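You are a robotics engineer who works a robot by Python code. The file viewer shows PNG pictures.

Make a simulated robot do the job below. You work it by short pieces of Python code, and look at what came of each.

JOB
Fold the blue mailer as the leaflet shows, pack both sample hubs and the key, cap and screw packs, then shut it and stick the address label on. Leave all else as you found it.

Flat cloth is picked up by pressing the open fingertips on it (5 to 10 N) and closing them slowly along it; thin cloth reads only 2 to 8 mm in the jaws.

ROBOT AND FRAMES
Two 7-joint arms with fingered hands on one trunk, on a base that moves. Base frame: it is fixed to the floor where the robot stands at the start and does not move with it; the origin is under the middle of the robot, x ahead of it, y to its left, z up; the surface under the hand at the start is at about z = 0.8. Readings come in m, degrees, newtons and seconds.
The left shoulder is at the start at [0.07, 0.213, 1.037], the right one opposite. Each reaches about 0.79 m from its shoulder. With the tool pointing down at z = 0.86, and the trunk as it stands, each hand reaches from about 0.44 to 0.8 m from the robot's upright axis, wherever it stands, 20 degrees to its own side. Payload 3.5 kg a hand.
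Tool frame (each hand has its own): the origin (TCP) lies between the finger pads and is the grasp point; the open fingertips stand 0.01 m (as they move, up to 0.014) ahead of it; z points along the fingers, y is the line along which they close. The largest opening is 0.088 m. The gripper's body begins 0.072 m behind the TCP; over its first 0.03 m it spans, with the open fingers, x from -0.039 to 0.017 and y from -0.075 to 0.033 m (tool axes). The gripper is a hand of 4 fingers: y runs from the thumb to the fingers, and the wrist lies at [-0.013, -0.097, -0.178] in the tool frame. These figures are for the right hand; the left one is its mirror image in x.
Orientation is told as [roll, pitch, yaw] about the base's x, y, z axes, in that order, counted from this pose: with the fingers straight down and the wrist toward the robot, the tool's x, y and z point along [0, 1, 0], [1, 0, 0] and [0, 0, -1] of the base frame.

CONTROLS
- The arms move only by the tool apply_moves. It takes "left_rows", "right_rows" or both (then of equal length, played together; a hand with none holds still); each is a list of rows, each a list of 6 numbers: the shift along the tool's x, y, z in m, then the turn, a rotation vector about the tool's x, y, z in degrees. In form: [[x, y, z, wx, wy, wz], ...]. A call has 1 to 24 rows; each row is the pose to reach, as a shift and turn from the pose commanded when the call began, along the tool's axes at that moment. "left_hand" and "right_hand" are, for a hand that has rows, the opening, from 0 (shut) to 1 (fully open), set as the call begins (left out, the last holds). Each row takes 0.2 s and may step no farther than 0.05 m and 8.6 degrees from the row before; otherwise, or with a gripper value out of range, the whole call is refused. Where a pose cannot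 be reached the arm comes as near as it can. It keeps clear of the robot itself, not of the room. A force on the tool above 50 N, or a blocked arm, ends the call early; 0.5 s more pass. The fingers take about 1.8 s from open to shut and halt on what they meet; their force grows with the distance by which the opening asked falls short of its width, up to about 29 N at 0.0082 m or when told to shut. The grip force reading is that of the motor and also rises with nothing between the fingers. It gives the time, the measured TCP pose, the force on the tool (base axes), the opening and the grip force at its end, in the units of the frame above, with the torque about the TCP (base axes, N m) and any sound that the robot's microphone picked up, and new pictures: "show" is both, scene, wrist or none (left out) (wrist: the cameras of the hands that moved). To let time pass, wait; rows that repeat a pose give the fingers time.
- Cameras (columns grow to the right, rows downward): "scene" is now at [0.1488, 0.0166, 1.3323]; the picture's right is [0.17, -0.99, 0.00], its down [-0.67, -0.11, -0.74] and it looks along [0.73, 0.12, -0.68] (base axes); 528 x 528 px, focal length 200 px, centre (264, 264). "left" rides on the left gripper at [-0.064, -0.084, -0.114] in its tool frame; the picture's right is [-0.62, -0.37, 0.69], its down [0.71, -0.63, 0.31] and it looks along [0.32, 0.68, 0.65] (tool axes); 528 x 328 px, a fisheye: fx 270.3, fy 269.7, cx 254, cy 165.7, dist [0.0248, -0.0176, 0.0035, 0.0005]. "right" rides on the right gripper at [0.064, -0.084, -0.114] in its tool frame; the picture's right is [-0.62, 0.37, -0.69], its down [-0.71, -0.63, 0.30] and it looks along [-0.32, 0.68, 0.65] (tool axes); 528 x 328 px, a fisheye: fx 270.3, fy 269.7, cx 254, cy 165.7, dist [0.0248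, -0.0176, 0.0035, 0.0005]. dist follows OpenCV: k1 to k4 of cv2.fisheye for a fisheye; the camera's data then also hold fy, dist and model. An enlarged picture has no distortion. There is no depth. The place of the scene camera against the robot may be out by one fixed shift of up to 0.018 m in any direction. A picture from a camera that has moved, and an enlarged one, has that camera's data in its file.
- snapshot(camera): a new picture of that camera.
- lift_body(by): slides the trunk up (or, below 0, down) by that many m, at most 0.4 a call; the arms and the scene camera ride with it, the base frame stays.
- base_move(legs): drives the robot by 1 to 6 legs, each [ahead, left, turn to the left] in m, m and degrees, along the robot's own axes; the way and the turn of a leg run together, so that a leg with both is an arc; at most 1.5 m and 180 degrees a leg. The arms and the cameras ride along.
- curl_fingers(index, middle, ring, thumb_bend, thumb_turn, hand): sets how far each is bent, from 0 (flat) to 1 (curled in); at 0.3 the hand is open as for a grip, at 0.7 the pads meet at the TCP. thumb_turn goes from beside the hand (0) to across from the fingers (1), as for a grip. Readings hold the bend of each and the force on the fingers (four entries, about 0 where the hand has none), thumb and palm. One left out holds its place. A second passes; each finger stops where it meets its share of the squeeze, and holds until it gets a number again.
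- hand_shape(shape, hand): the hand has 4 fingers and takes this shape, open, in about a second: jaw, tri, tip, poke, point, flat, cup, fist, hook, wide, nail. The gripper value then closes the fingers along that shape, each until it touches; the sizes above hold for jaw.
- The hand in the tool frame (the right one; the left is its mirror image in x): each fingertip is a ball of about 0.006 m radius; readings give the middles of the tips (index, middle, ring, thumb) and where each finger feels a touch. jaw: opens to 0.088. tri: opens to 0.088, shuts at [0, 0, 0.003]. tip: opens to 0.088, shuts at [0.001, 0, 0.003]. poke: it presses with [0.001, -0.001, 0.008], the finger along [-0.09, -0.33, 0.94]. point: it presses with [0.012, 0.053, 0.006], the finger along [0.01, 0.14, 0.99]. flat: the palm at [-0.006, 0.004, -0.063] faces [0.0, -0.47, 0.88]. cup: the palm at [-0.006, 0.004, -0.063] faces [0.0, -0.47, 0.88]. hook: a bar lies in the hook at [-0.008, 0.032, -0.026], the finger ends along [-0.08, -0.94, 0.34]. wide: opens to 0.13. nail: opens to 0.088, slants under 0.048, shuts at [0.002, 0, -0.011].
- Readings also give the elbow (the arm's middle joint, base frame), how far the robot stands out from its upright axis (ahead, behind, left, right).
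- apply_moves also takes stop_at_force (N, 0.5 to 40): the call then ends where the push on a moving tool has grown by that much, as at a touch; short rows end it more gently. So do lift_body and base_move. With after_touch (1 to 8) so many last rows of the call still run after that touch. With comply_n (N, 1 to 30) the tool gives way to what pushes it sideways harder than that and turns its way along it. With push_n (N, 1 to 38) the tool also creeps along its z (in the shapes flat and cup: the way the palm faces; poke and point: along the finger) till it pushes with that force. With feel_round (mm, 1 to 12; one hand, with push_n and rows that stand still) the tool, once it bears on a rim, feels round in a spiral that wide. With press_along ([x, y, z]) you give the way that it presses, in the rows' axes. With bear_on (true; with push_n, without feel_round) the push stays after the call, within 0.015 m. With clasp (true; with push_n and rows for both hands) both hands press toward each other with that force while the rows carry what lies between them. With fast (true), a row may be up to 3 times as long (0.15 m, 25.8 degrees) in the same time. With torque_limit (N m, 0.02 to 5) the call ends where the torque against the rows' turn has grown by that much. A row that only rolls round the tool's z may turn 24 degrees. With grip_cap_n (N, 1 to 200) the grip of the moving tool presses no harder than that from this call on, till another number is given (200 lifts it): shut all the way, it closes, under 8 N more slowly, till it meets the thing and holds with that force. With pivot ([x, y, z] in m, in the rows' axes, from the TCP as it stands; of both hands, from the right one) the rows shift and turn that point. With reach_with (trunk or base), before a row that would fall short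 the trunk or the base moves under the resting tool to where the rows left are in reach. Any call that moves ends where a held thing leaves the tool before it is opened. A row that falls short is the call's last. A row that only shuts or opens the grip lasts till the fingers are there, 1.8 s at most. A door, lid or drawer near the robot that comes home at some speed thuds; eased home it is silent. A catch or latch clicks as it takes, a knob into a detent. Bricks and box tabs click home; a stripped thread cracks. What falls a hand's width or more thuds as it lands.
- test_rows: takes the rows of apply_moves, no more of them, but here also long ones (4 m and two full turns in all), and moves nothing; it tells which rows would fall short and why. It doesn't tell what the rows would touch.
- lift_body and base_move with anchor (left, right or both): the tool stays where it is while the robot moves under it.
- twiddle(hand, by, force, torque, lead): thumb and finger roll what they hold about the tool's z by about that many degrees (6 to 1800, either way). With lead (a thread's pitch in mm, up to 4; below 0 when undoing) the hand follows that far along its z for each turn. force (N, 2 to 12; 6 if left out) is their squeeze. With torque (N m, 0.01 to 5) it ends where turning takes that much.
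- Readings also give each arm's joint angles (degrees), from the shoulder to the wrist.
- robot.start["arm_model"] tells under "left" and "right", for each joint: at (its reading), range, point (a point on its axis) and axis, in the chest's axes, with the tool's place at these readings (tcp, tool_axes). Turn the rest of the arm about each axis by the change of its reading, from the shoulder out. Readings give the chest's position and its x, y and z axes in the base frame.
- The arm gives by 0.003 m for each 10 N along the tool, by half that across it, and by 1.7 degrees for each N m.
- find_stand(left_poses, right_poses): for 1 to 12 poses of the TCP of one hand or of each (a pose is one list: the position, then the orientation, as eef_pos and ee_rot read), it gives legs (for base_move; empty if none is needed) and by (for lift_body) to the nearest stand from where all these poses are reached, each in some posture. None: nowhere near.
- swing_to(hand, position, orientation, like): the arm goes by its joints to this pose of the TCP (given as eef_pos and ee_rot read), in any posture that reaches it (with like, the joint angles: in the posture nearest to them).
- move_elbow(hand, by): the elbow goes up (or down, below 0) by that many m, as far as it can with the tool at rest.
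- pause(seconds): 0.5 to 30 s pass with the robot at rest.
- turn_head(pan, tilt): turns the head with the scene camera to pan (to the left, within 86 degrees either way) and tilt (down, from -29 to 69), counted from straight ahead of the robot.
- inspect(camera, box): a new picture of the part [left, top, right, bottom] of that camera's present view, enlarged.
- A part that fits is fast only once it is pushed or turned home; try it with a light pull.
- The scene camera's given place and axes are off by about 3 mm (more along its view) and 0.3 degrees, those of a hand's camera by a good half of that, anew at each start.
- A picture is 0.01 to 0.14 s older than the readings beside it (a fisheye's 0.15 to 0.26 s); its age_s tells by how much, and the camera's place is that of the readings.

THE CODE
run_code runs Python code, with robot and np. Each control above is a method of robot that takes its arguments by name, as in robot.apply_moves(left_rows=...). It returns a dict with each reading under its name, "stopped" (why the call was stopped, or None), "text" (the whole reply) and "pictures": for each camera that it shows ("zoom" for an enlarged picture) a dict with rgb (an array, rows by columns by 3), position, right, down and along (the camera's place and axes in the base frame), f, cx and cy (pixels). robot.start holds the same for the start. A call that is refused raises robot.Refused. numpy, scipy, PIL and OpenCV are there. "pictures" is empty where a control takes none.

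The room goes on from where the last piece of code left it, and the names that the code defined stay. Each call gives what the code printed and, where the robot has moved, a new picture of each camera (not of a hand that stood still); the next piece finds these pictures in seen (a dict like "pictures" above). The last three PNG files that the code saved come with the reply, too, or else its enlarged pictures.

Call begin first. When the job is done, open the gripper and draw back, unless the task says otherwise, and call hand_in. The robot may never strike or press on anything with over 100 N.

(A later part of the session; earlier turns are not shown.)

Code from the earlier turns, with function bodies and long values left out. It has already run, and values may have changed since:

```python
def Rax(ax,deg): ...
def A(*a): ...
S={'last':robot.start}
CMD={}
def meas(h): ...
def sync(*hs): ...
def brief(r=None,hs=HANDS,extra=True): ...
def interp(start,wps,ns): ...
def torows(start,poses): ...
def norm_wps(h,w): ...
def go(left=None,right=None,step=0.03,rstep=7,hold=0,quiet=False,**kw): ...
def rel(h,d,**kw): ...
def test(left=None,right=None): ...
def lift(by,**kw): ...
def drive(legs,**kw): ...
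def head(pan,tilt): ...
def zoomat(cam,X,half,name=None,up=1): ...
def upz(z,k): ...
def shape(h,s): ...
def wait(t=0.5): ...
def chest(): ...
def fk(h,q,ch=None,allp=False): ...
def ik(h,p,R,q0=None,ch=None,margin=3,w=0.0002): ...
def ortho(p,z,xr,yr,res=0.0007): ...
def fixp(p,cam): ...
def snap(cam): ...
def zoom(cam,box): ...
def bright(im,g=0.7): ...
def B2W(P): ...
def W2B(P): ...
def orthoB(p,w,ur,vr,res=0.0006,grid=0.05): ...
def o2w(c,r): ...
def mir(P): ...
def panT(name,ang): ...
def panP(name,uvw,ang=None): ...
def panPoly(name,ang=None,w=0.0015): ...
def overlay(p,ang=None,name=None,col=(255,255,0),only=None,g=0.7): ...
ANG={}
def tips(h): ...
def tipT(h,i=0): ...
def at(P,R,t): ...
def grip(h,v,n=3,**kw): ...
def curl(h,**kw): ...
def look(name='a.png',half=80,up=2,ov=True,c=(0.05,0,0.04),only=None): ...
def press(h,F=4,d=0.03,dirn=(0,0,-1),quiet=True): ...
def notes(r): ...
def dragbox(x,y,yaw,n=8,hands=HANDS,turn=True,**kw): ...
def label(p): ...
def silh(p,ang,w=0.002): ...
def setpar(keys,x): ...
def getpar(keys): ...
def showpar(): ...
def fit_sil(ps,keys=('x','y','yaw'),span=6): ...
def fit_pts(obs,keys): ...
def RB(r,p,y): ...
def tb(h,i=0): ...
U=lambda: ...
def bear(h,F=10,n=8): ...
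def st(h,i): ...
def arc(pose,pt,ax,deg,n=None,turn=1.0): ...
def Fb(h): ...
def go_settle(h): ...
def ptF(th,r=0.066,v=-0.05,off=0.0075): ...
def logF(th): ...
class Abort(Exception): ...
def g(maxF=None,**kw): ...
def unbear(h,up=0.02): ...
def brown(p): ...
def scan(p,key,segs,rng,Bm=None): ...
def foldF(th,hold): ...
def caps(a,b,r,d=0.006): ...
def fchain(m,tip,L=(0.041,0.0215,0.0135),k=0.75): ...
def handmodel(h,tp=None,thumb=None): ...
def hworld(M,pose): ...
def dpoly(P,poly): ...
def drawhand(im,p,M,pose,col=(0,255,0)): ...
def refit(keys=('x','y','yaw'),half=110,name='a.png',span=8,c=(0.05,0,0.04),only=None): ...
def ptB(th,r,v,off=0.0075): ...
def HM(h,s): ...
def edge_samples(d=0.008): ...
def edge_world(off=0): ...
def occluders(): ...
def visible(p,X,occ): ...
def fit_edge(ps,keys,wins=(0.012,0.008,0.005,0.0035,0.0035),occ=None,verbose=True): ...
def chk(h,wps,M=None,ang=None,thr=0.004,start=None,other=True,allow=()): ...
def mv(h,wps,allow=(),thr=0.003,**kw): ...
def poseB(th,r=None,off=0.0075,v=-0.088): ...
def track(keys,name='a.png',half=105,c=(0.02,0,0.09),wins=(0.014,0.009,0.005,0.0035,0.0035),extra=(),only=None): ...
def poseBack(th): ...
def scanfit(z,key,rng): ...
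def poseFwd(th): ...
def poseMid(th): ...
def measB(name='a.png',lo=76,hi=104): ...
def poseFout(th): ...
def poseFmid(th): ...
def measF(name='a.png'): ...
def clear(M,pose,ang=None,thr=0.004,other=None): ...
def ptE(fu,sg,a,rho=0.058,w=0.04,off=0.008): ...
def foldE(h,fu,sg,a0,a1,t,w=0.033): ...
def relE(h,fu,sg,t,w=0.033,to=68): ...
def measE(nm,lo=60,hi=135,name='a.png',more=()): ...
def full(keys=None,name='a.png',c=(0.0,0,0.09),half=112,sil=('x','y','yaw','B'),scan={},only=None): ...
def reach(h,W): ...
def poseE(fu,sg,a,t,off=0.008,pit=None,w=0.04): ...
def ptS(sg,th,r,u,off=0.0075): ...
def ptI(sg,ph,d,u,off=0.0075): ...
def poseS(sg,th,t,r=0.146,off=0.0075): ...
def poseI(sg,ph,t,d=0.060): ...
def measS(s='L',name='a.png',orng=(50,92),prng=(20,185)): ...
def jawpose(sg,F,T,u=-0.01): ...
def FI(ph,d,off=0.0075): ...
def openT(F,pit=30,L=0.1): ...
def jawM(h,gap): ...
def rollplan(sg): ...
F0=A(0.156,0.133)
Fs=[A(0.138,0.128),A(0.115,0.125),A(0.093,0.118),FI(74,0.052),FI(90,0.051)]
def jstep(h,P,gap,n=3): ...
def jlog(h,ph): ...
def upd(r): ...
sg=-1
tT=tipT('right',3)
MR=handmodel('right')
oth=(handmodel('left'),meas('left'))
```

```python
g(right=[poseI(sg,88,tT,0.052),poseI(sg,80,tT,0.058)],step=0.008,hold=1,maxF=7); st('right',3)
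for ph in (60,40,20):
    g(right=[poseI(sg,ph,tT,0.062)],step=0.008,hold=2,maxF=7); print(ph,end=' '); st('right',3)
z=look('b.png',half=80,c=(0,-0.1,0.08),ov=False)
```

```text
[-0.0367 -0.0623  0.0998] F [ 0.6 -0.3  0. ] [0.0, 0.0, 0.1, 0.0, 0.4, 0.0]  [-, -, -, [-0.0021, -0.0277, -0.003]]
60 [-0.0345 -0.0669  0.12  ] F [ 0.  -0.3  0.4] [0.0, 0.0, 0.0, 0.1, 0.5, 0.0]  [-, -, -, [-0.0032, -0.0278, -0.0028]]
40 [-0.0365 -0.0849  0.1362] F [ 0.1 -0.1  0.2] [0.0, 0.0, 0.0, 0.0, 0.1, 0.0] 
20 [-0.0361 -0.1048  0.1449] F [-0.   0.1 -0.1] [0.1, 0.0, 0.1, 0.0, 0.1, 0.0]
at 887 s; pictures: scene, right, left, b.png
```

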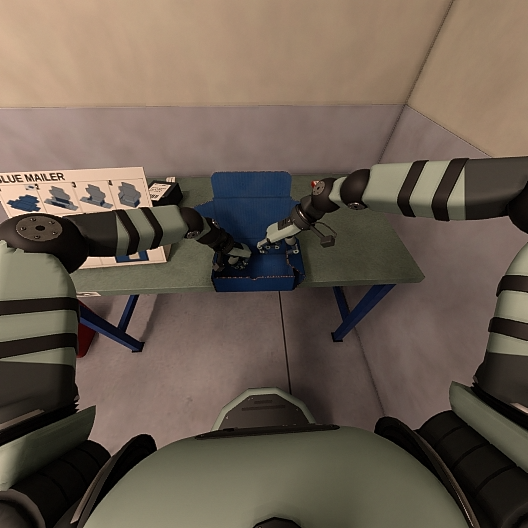

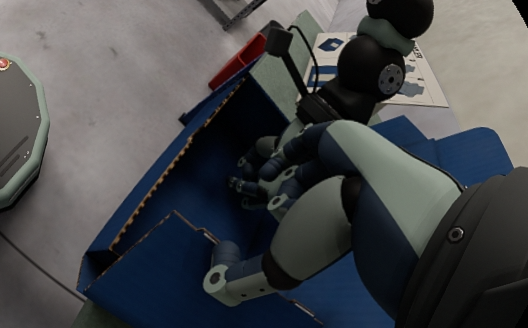

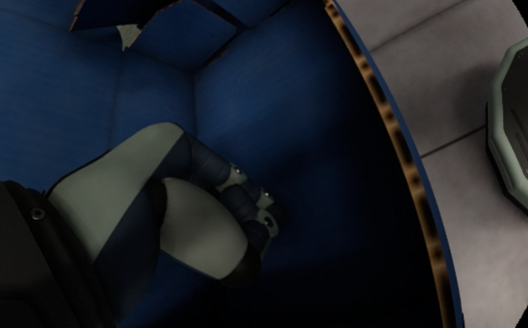

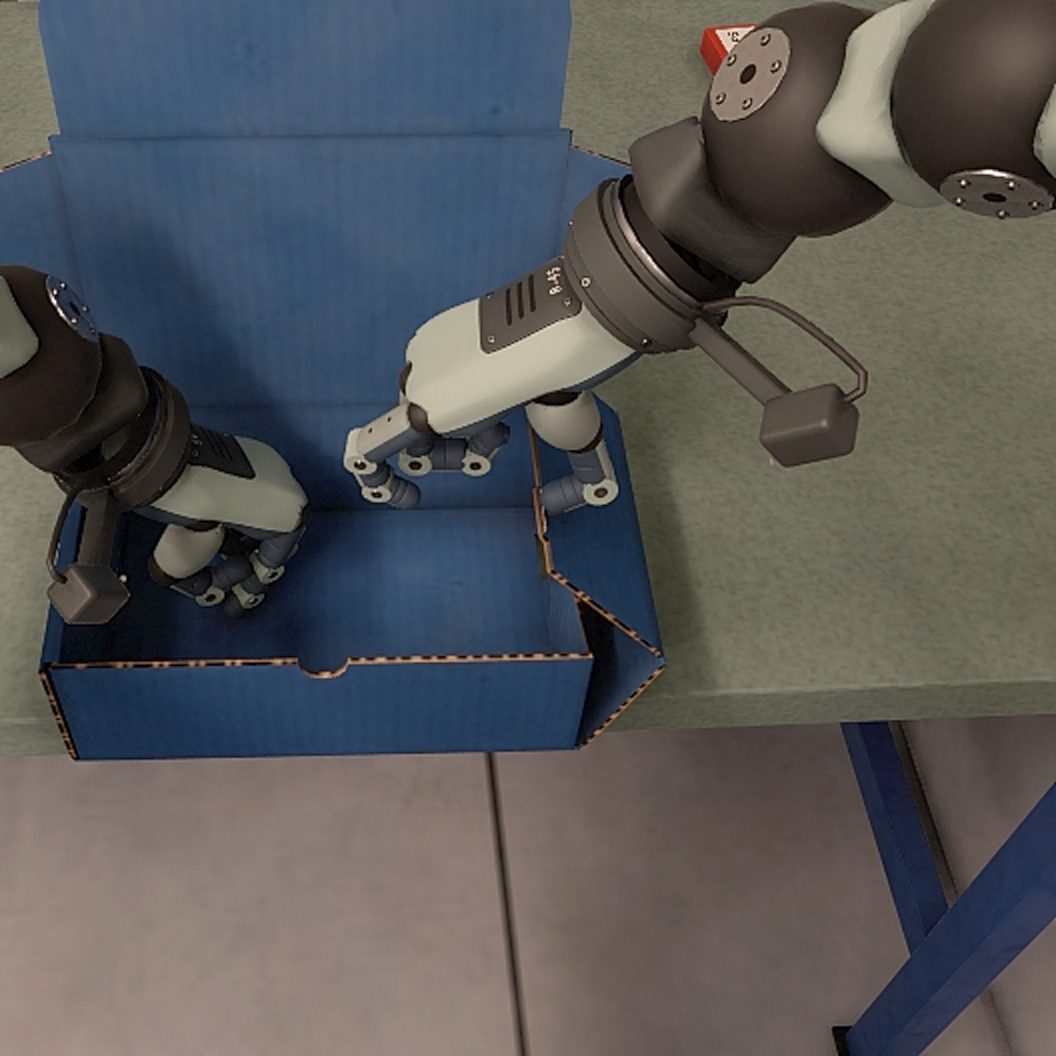

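```python
g(right=[(CMD['right'][0]+A(0,0,0.05),None)],step=0.015)
unbear('left',0.012); shape('left','poke'); sync('left'); st('left',0)
z=full(('x','y','yaw'),sil=('x','y','yaw'),name=None)
z=measS('R')
shape('right','jaw'); grip('right',1.0,3,grip_cap_n=15); sync('right')
MR=handmodel('right'); oth=(handmodel('left'),meas('left'))
P0=jawpose(sg,F0,openT(F0))[0]
print(chk('right',[(P0[0]+A(0,0,0.04),P0[1]),P0],thr=0.008))
for F in Fs:
    P,gap=jawpose(sg,F,openT(F)); print(F,gap,clear(MR,P,ANG,0.004,oth))
print(reach('right',[P0]+[jawpose(sg,F,openT(F))[0] for F in Fs]+[p[1] for p in rollplan(sg)]))
```

```text
[0.0061 0.0416 0.0095] F [0.4 0.  0.2] [0.0, 0.1, 0.0, 0.0, 0.0, 0.0] 
{'x': 0.4408, 'y': -0.0146, 'yaw': -1.2869} {'F': 90.7, 'B': 88.6, 'wR': 0.0, 'lid': -1.8, 'wL': 0.0, 'T': 0.0, 'eFR': 90.2, 'eBR': 89.7, 'eFL': 90.0, 'eBL': 90.0, 'oL': 90.0, 'sL': 90.0, 'iL': 90.0, 'oR': 90.0, 'sR': 46.0, 'iR': 46.0}
  med res mm 0.36 n 257
side R (np.float32(11.997571), np.float64(66.0), np.float64(70.0))
{}
[0.138 0.128] 0.08800000000000002 []
[0.115 0.125] 0.08800000000000001 ['index-iR 1', 'middle-iR -1', 'ring-iR 4']
[0.093 0.118] 0.088 ['index-iR -6', 'middle-iR -6', 'ring-iR -6']
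[0.0684 0.1061] 0.08800000000000001 ['thumb-oR 2', 'index-iR -7', 'middle-iR -7', 'ring-iR -7']
[0.0646 0.0914] 0.08800000000000002 ['thumb-oR 4', 'thumb-sR 4', 'index-iR -7', 'middle-iR -8', 'ring-iR -7']
True
at 893 s; pictures: scene, right, a.png
```

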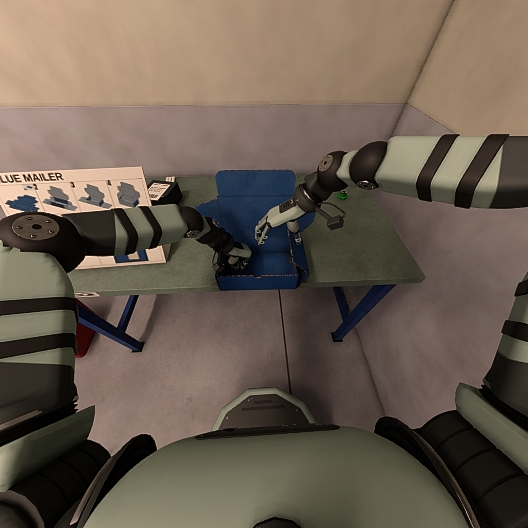

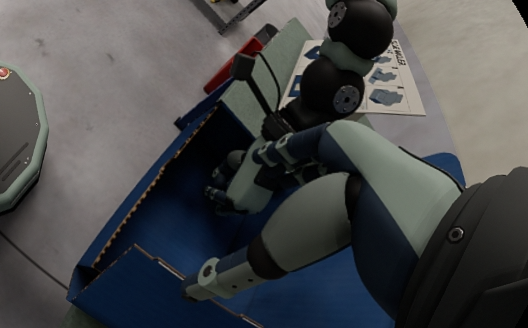

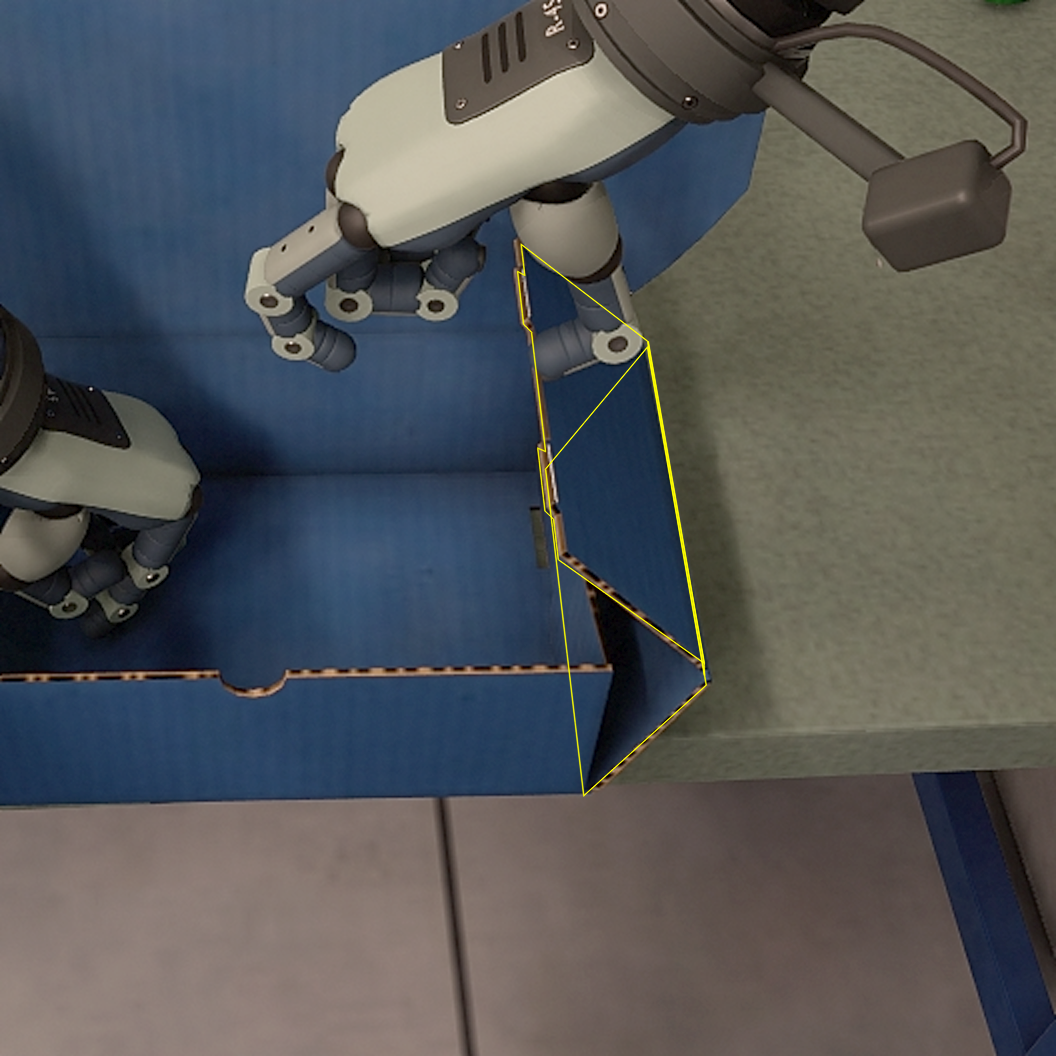

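```python
rel('left',[0,0,0.004],quiet=True); press('left',3,0.015); bear('left',12); st('left',0)
z=full(('x','y','yaw'),sil=('x','y','yaw'),name=None)
P0=jawpose(sg,F0,openT(F0))[0]
mv('right',[(P0[0]+A(0,0,0.04),P0[1]),P0])
for F in Fs:
    P,gap=jawpose(sg,F,openT(F)); g(right=[P],step=0.008,hold=2,maxF=8); jlog('right',F)
st('left',0)
ANG.update(oR=90,sR=44,iR=44)
z=look('a.png',half=80,c=(0,-0.1,0.08),only=['oR','sR','iR','F'])
```

```text
STOPPED stopped in row 3 (left hand): the force on the tool changed by as much as was asked; the commanded pose now lies on the row's line, as far along as the tool got
L p [0.4391, 0.0453, 0.8103] rot [0.2, 7.5, -65.8] F [0.4, -2.0, 12.8] gap 0.0 ff [12.1, 0.0, 0.0, 0.0, 0.0, 0.0] q [109, 22, 52, 86, 30, -19, -84]
[-0.0057  0.062   0.0093] F [ 0.5 -2.2  9.1] [12.1, 0.0, 0.0, 0.0, 0.0, 0.0]  [[-0.0049, -0.0002, 0.0073], -, -, -]
{'x': 0.4394, 'y': -0.011, 'yaw': -0.8976} {'F': 90.7, 'B': 88.6, 'wR': 0.0, 'lid': -1.8, 'wL': 0.0, 'T': 0.0, 'eFR': 90.2, 'eBR': 89.7, 'eFL': 90.0, 'eBL': 90.0, 'oL': 90.0, 'sL': 90.0, 'iL': 90.0, 'oR': 66.0, 'sR': 35.0, 'iR': 35.0}
  med res mm 0.39 n 274
[0.138 0.128] F [-0.1373  0.1266] T [-0.2261  0.0788] gap 0.0824 ff [0.0, 0.1, 0.1, 0.0, 0.0, 0.0] Fb [-0.3  0.1 -0.3]
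[0.115 0.125] F [-0.1144  0.1234] T [-0.2031  0.0755] gap 0.0824 ff [0.0, 0.0, 0.1, 0.1, 0.1, 0.0] Fb [-0.  -0.1 -0. ]
[0.093 0.118] F [-0.0911  0.1185] T [-0.1795  0.0697] gap 0.0824 ff [0.1, 0.3, 0.1, 0.0, 0.0, 0.0] Fb [ 0.2 -0.3  0.3]
[0.0684 0.1061] F [-0.0658  0.1071] T [-0.1542  0.0583] gap 0.0818 ff [0.0, 0.6, 0.1, 0.0, 0.0, 0.0] Fb [ 0.2 -0.3  0.2]
[0.0646 0.0914] F [-0.0634  0.0931] T [-0.1518  0.0443] gap 0.0827 ff [0.5, 0.5, 0.1, 0.1, 0.0, 0.0] Fb [ 0.2 -0.5  0.8]
[-0.0039  0.0583  0.0079] F [-4.   6.1 18.1] [17.3, 0.0, 0.0, 0.1, 0.1, 0.1]  [[-0.0035, 0.0041, 0.0078], -, -, -]
at 909 s; pictures: scene, right, left, a.png
```

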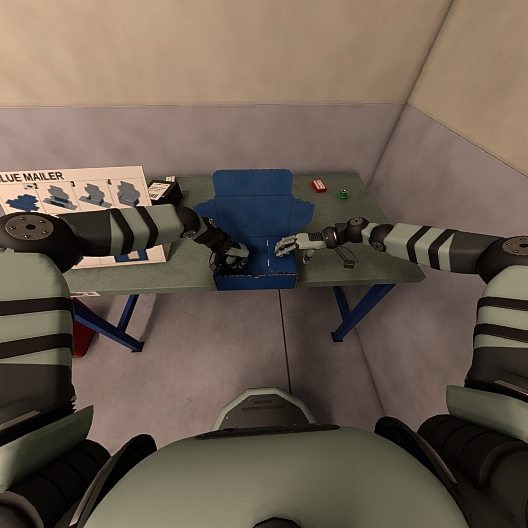

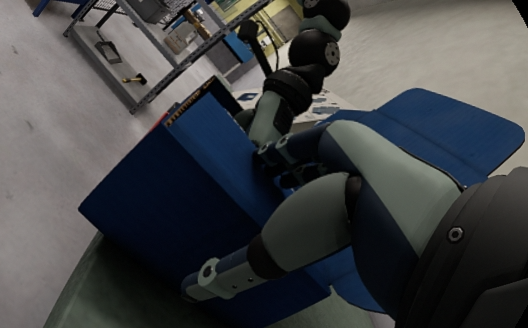

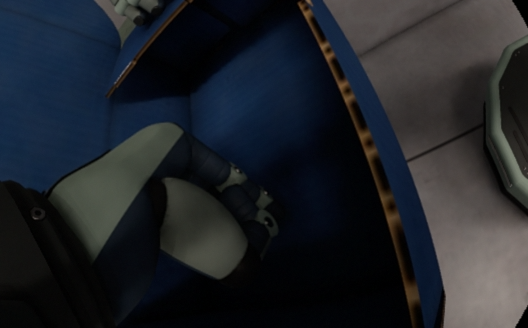

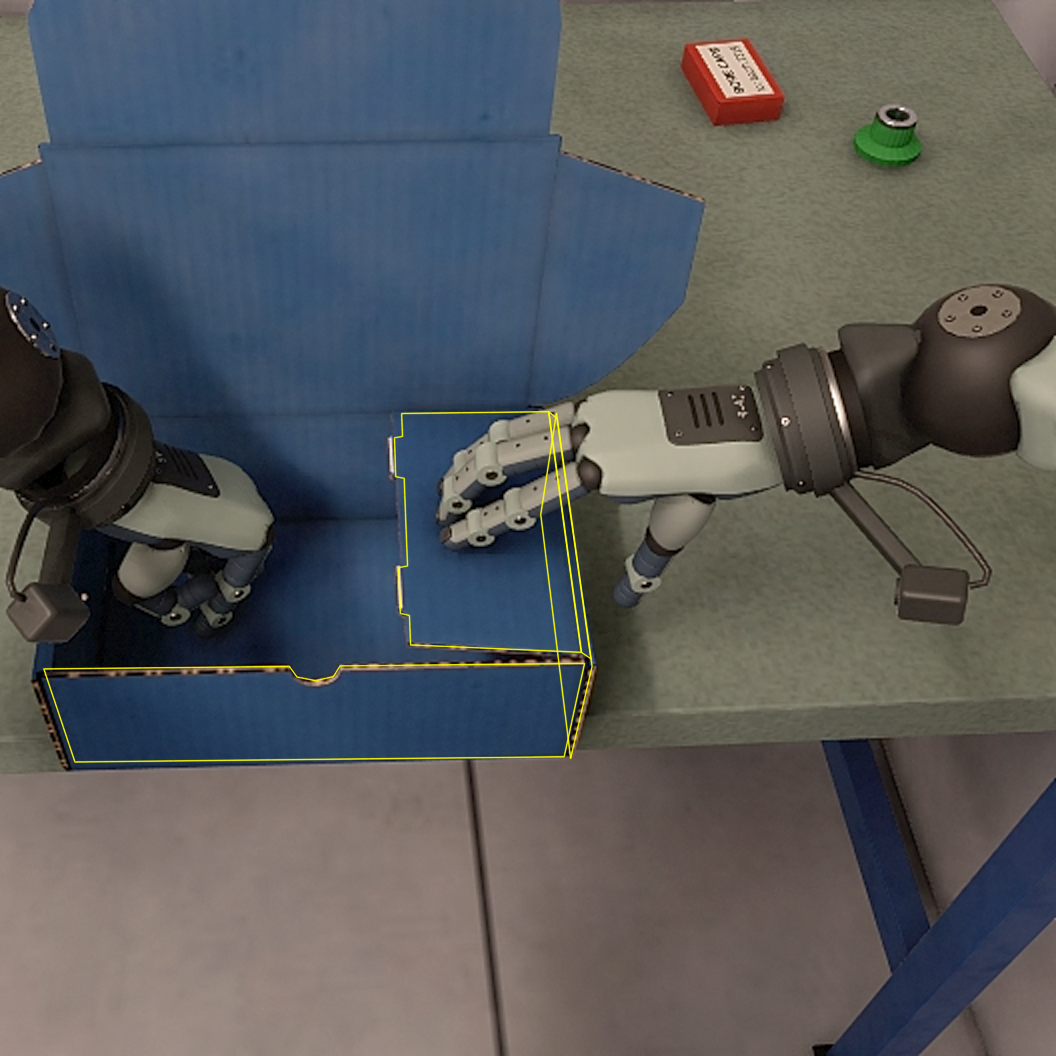

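```python
sync('left'); g(left=[(CMD['left'][0]-A(0,0,0.002),None)],hold=5); st('left',0); brief(hs=('left',))
wait(1.0); st('left',0)
z=full(('x','y','yaw','F'),sil=('x','y','yaw'),name='a.png',only=['oR','sR','iR','F','T','lid'])
jlog('right',0)
```

```text
[-0.003   0.0577  0.0091] F [-3.3  5.3 19.3] [19.0, 0.1, 0.1, 0.0, 0.0, 0.1]  [[-0.0035, 0.0029, 0.0081], -, -, -]
L p [0.4391, 0.0472, 0.8114] rot [0.2, 7.5, -65.7] F [-2.6, 5.7, 19.9] gap 0.0 ff [19.0, 0.1, 0.1, 0.0, 0.0, 0.1] q [110, 22, 52, 86, 30, -20, -84]
[-0.0029  0.0576  0.009 ] F [-2.9  4.8 19. ] [19.0, 0.1, 0.0, 0.0, 0.0, 0.1]  [[-0.0042, 0.0028, 0.0078], -, -, -]
{'x': 0.4389, 'y': -0.0092, 'yaw': -0.1237} {'F': 91.1, 'B': 88.6, 'wR': 0.0, 'lid': -1.8, 'wL': 0.0, 'T': 0.0, 'eFR': 90.2, 'eBR': 89.7, 'eFL': 90.0, 'eBL': 90.0, 'oL': 90.0, 'sL': 90.0, 'iL': 90.0, 'oR': 90.0, 'sR': 44.0, 'iR': 44.0}
  med res mm 0.45 n 296
0 F [-0.0654  0.0931] T [-0.1543  0.0447] gap 0.0805 ff [0.1, 0.7, 0.0, 0.1, 0.0, 0.0] Fb [ 0.3 -0.1  0.7]
at 912 s; pictures: scene, a.png
```

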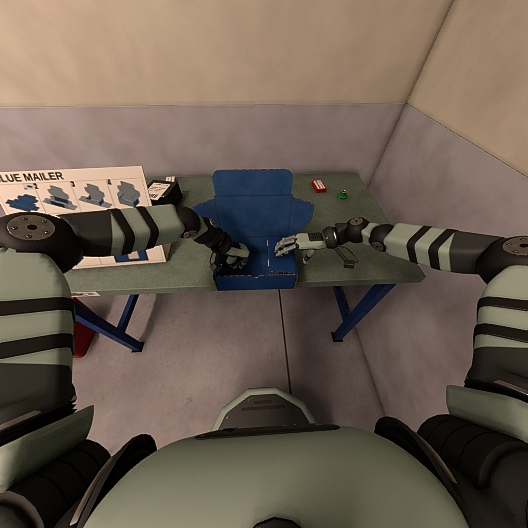

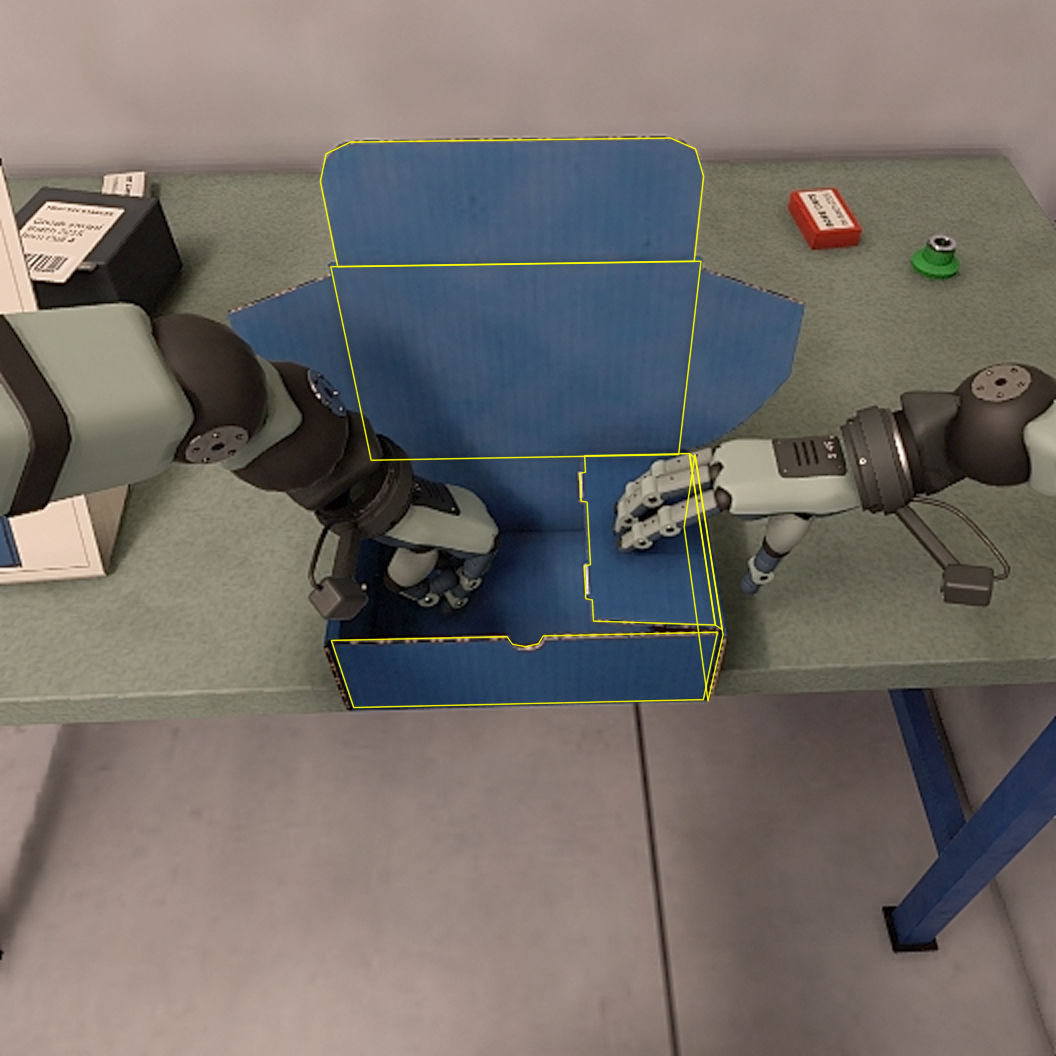

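```python
h='right'
F=FI(91,0.051)
for L in (0.088,0.076):
    P,gap=jawpose(sg,F,openT(F,30,L)); jstep(h,P,gap); jlog(h,L)
for ph,P,gap in rollplan(sg)[:5]:
    jstep(h,P,gap); jlog(h,ph)
ANG.update(oR=90,sR=70,iR=70)
z=look('a.png',half=60,c=(0,-0.09,0.06),only=['oR','sR','iR'])
```

```text
0.088 F [-0.0644  0.0928] T [-0.1415  0.0476] gap 0.0775 ff [0.5, 0.3, 0.1, 0.0, 0.1, 0.1] Fb [0.3 0.  0.4]
0.076 F [-0.0635  0.089 ] T [-0.1277  0.0523] gap 0.0654 ff [0.7, 0.0, 0.0, 0.1, 1.3, 0.0] Fb [ 0.1 -3.7  0.6]
100 F [-0.0669  0.0821] T [-0.1285  0.0519] gap 0.0576 ff [0.5, 0.7, 0.1, 0.0, 2.8, 0.0] Fb [-0.6 -3.6  2.2]
110 F [-0.0656  0.0742] T [-0.1277  0.0479] gap 0.0551 ff [0.7, 0.7, 0.0, 0.1, 2.5, 0.0] Fb [-0.5 -3.7  2.9]
120 F [-0.0721  0.0652] T [-0.1278  0.0461] gap 0.0476 ff [0.7, 0.3, 0.3, 0.0, 3.5, 0.1] Fb [-0.1 -2.8  2.8]
130 F [-0.0722  0.0588] T [-0.1276  0.0434] gap 0.0453 ff [0.2, 0.2, 1.4, 0.0, 2.0, 0.0] Fb [-0.2 -2.3  4. ]
140 F [-0.0798  0.0532] T [-0.1283  0.0427] gap 0.0375 ff [1.5, 0.8, 0.7, 0.0, 4.8, 0.0] Fb [ 0.3 -1.5  3.2]
at 924 s; pictures: scene, right, a.png
```

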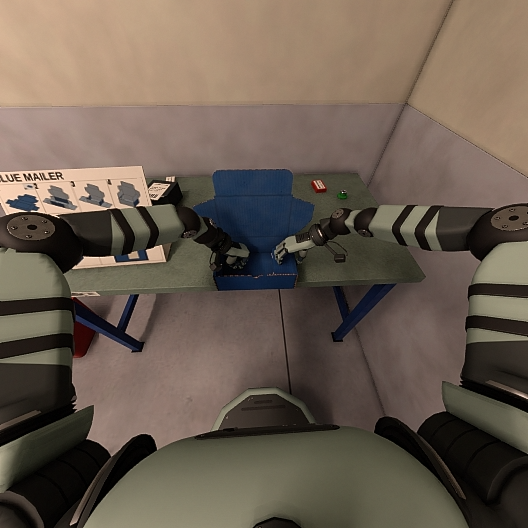

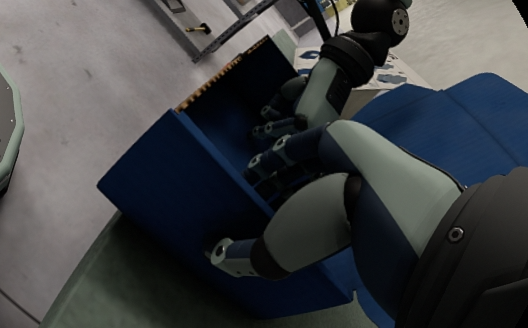

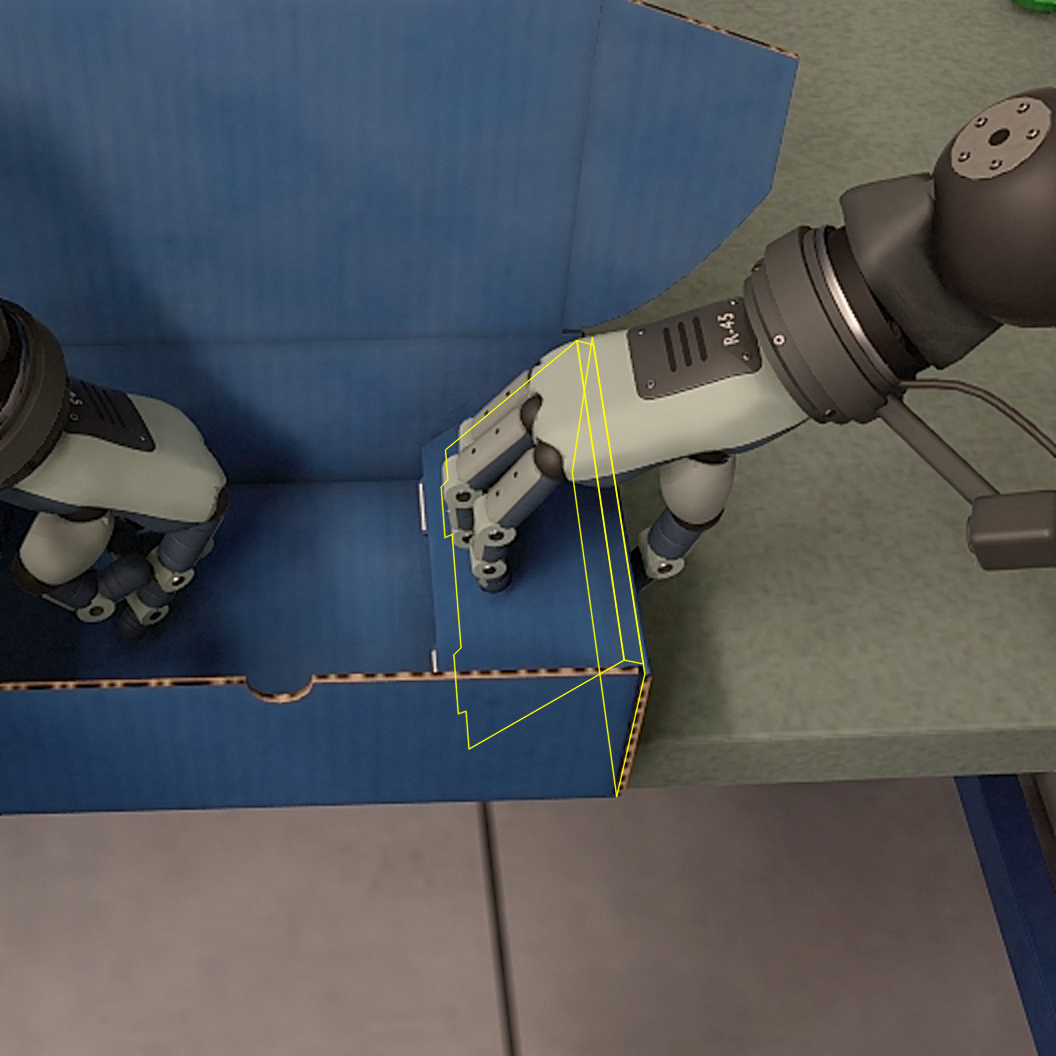

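```python
for ph,P,gap in rollplan(sg)[5:]:
    jstep(h,P,gap); jlog(h,ph)
st('left',0)
ANG.update(oR=90,sR=84,iR=84)
z=look('a.png',half=60,c=(0,-0.09,0.06),only=['oR','sR','iR'])
```

```text
150 F [-0.0867  0.0483] T [-0.1287  0.0433] gap 0.0297 ff [1.1, 0.9, 0.1, 0.0, 3.2, 0.0] Fb [ 0.6 -3.9  3.6]
160 F [-0.0905  0.045 ] T [-0.1274  0.041 ] gap 0.0231 ff [0.6, 0.5, 0.5, 0.1, 2.5, 0.0] Fb [-0.4 -3.8  3.3]
168 F [-0.0971  0.0401] T [-0.1295  0.0394] gap 0.0201 ff [2.0, 1.4, 0.8, 0.0, 4.3, 0.1] Fb [ 0.6 -1.6  3.7]
  !! off right [0.0005 0.0048 0.0027] 0.5
180 F [-0.098   0.0391] T [-0.1286  0.0423] gap 0.0186 ff [8.1, 5.3, 2.0, 0.0, 11.2, 0.1] Fb [1.2 3.  3.3]
[-0.0018  0.0544  0.0088] F [-2.7  3.8 19.8] [20.2, 0.0, 0.0, 0.1, 0.0, 0.1]  [[-0.0038, 0.0041, 0.0076], -, -, -]
at 930 s; pictures: scene, right, a.png
```

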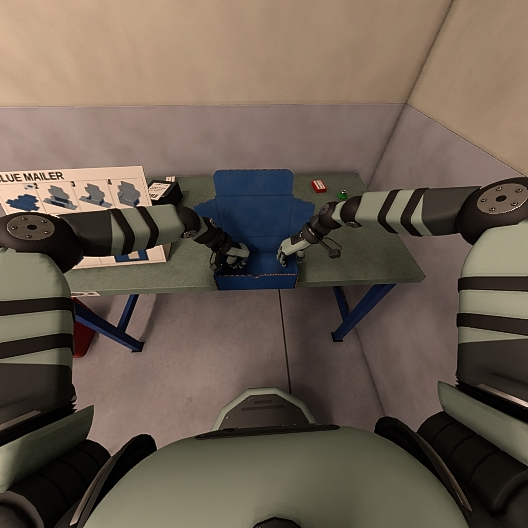

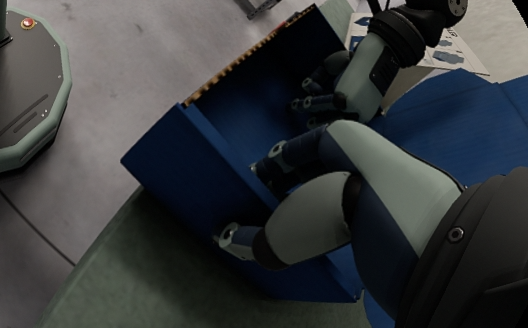

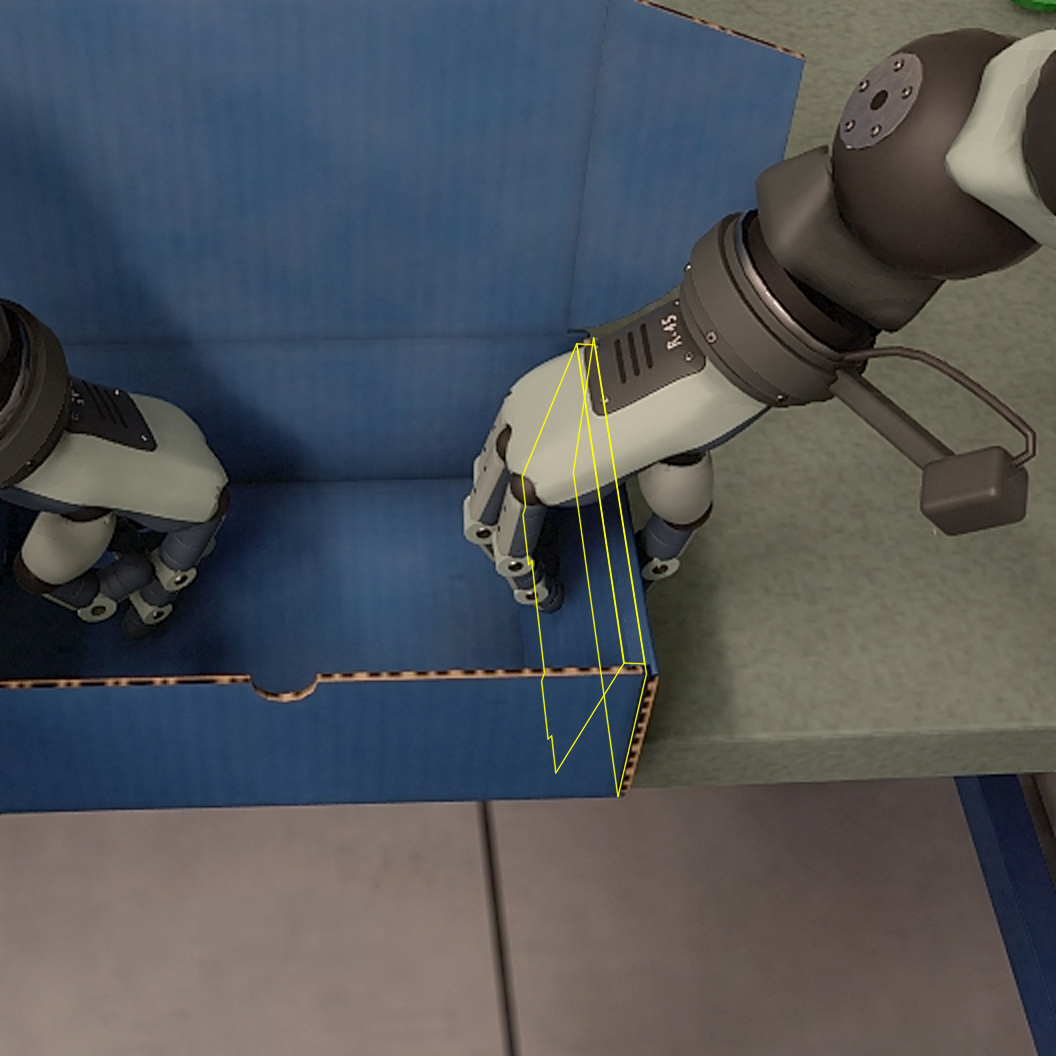

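```python
grip(h,0,6,grip_cap_n=200); jlog(h,'full')
for i in range(4):
    R=CMD[h][1]; tp=tips(h); W=arc(CMD[h],tp[3],-R@A(1,0,0),4,2)
    Q=Rax(-R@A(1,0,0),4); assert (Q@(tp[1]-tp[3]))[2]>(tp[1]-tp[3])[2]
    g(right=W,step=0.008,hold=2,maxF=20); jlog(h,i)
z=look('a.png',half=60,c=(0,-0.09,0.06),ov=False)
```

```text
full F [-0.0991  0.0416] T [-0.1278  0.044 ] gap 0.0124 ff [20.0, 8.4, 2.5, 0.0, 26.5, 0.0] Fb [1.5 2.7 3.6]
0 F [-0.102   0.0407] T [-0.129   0.0406] gap 0.0133 ff [14.7, 7.4, 3.2, 0.0, 24.0, 0.1] Fb [1.4 1.  2.2]
1 F [-0.1032  0.0423] T [-0.1274  0.042 ] gap 0.0129 ff [13.2, 7.9, 3.1, 0.1, 24.6, 0.1] Fb [ 1.  -0.2  3.1]
  !! off right [-0.0003 -0.0058 -0.0024] 0.7
2 F [-0.1089  0.0422] T [-0.1287  0.0407] gap 0.0114 ff [11.4, 6.3, 1.9, 0.0, 22.8, 0.1] Fb [ 1.2 -2.8 -0.3]
3 F [-0.1116  0.0421] T [-0.1287  0.04  ] gap 0.0084 ff [12.2, 7.5, 2.8, 0.1, 27.6, 0.1] Fb [ 0.9 -5.4  0. ]
at 936 s; pictures: scene, right, a.png
```

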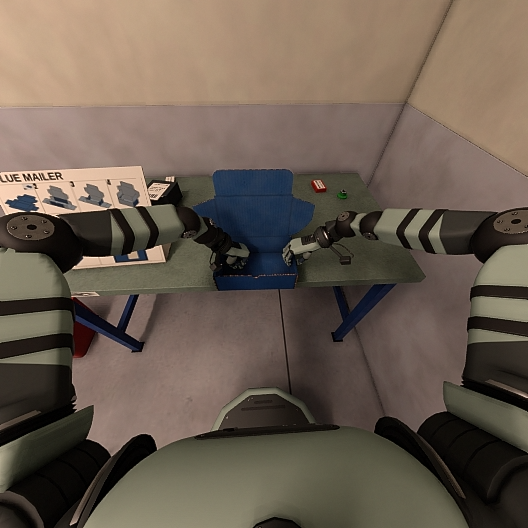

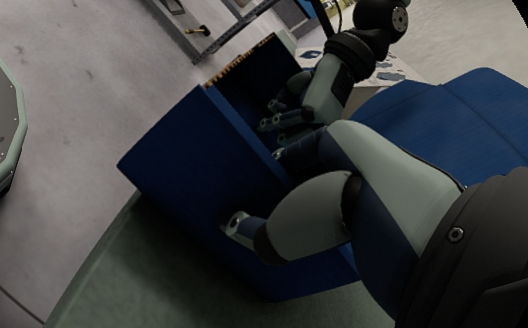

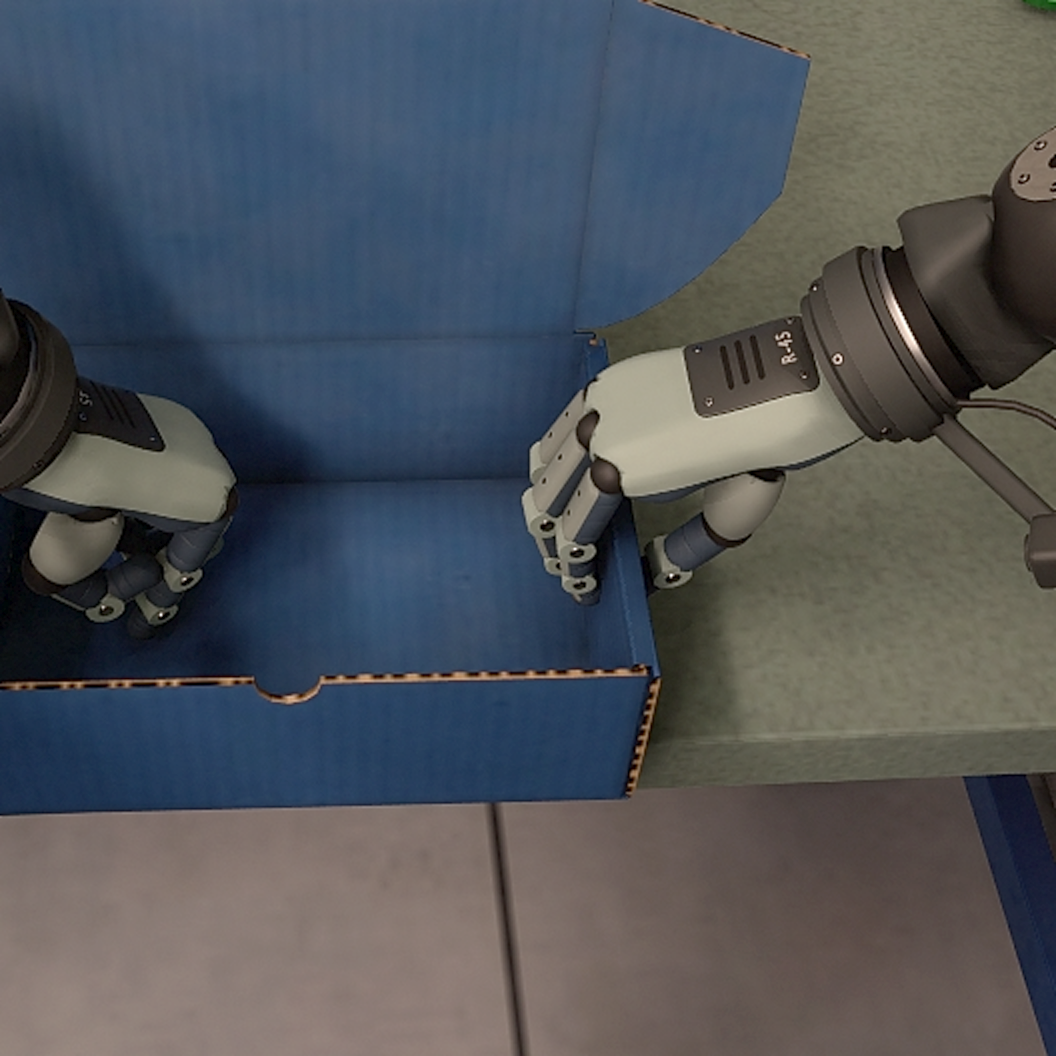

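```python
for i in range(4):
    R=CMD[h][1]; tp=tips(h); W=arc(CMD[h],(tp[3]+tp[1])/2,R@A(1,0,0),4,2)
    g(right=W,step=0.008,hold=2,maxF=20); jlog(h,i)
for v in (0.10,0.14,0.2,0.3):
    r=grip(h,v,3); notes(r); jlog(h,v)
z=look('a.png',half=60,c=(0,-0.09,0.06),ov=False)
```

```text
0 F [-0.1122  0.0422] T [-0.1278  0.0409] gap 0.0074 ff [14.0, 5.9, 2.5, 0.0, 26.4, 0.0] Fb [ 1.  -5.  -0.2]
1 F [-0.1118  0.0416] T [-0.1274  0.0414] gap 0.0073 ff [13.7, 5.5, 2.2, 0.0, 26.3, 0.1] Fb [ 0.3 -5.1 -0.1]
2 F [-0.1109  0.0407] T [-0.1276  0.0406] gap 0.0071 ff [13.6, 5.6, 2.1, 0.0, 24.6, 0.0] Fb [ 0.9 -3.4 -0.1]
3 F [-0.1113  0.0418] T [-0.127   0.0429] gap 0.007 ff [12.1, 6.4, 2.2, 0.0, 25.3, 0.0] Fb [-0.5 -4.7 -0.2]
  ** SOUND: heard: click, click
  >> heard: click, click
0.1 F [-0.1097  0.0389] T [-0.1276  0.0416] gap 0.0103 ff [1.7, 0.7, 1.2, 0.0, 7.0, 0.0] Fb [-0.1 -2.1  0.5]
0.14 F [-0.1083  0.0397] T [-0.1307  0.0422] gap 0.0119 ff [0.0, 0.0, 0.1, 0.0, 1.2, 0.0] Fb [ 0.1 -2.   0.3]
0.2 F [-0.1054  0.0403] T [-0.1315  0.042 ] gap 0.0156 ff [0.0, 0.1, 0.1, 0.1, 0.1, 0.1] Fb [-0.  -0.7 -0.3]
0.3 F [-0.0984  0.0379] T [-0.1377  0.0423] gap 0.027 ff [0.1, 0.0, 0.1, 0.0, 0.0, 0.0] Fb [0.1 0.  0.2]
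at 946 s; pictures: scene, right, a.png
```

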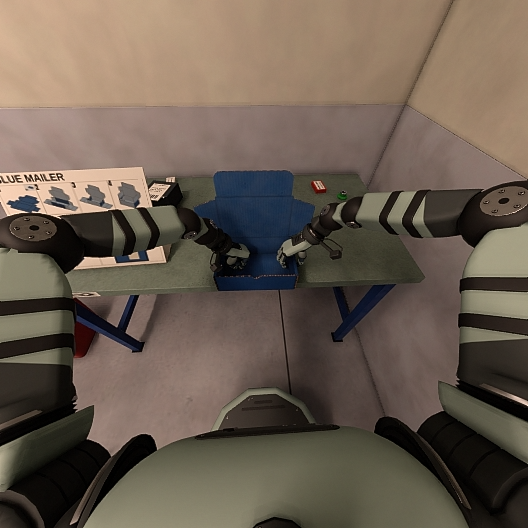

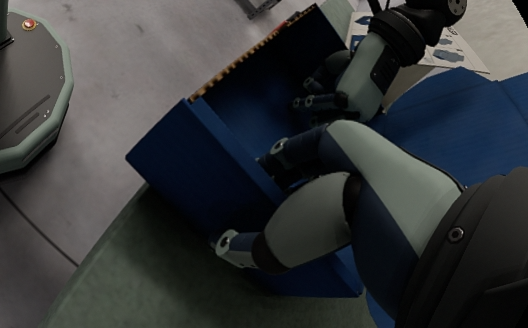

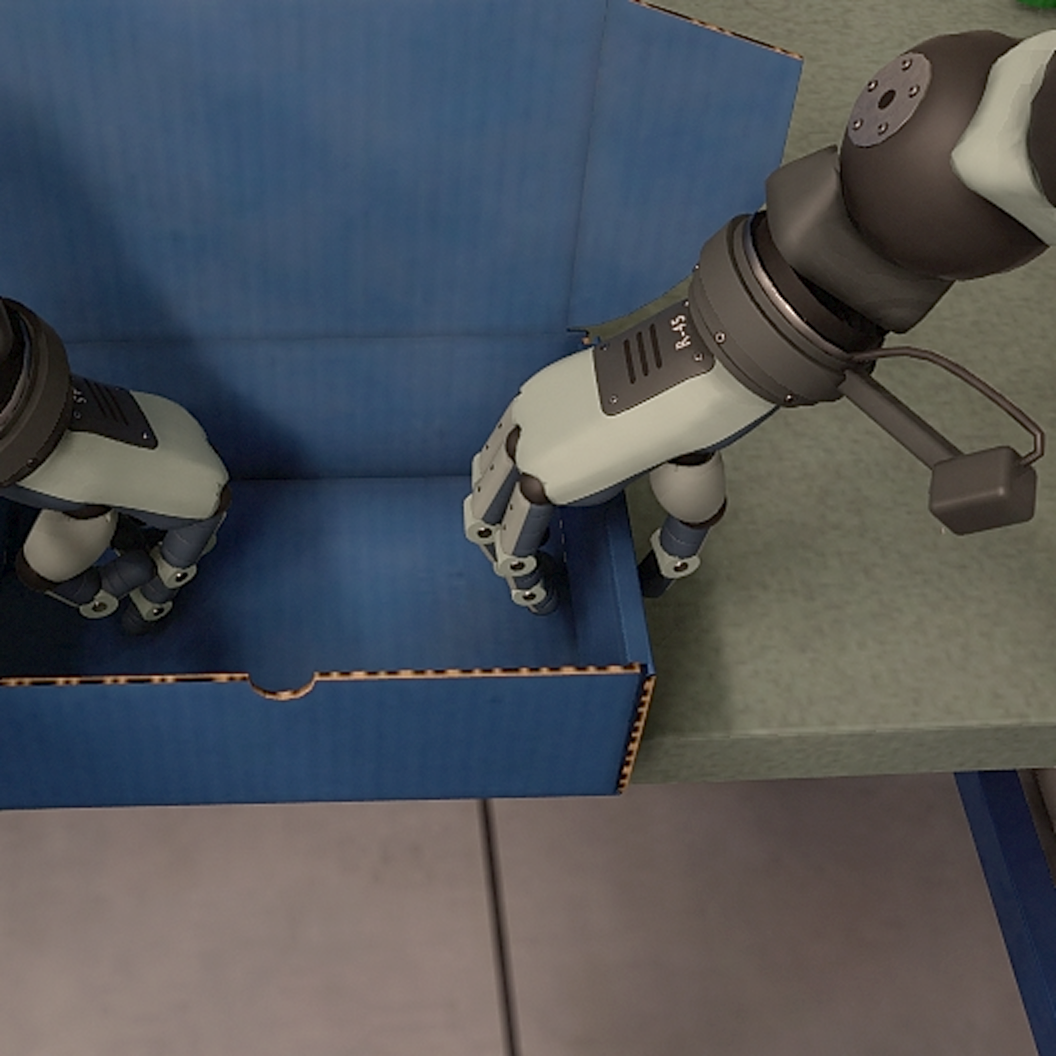

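```python
ANG.update(oR=90,sR=90,iR=90,eFR=90,eBR=90,F=90,B=90)
sync('left'); g(left=[(CMD['left'][0]+A(0,0,0.004),None),(CMD['left'][0]+A(0,0,0.012),None)],step=0.002)
g(left=[(CMD['left'][0]+A(0,0.01,0.11),None)],step=0.02)
shape('left','jaw'); grip('left',0.4,4); sync('left')
z=full(('x','y','yaw','lid'),sil=('x','y','yaw'),name='a.png')
print([l for l in S['last']['text'].split('\n') if 'stands out' in l or 'trunk' in l or 'robot x' in l])
PL=jawpose(1,A(0.117-0.02,0.045),A(0.117+0.02,0.045))[0]
print(chk('left',[(PL[0]+A(0,0,0.08),PL[1]),PL]))
```

```text
!! off left [ 0.001   0.002  -0.0101] 0.5
{'x': 0.443, 'y': -0.0166, 'yaw': -0.642} {'F': 90.0, 'B': 90.0, 'wR': 0.0, 'lid': -4.2, 'wL': 0.0, 'T': 0.0, 'eFR': 90.0, 'eBR': 90.0, 'eFL': 90.0, 'eBL': 90.0, 'oL': 90.0, 'sL': 90.0, 'iL': 90.0, 'oR': 90.0, 'sR': 90.0, 'iR': 90.0}
  med res mm 0.37 n 293
['trunk travel left (down, up): [-0.636, 0.204]', 'robot x, y, heading: [-0.0987, -0.0264, 1.3]', 'stands out: [0.591, 0.265, 0.387, 0.395]']
{}
at 953 s; pictures: scene, left, a.png
```

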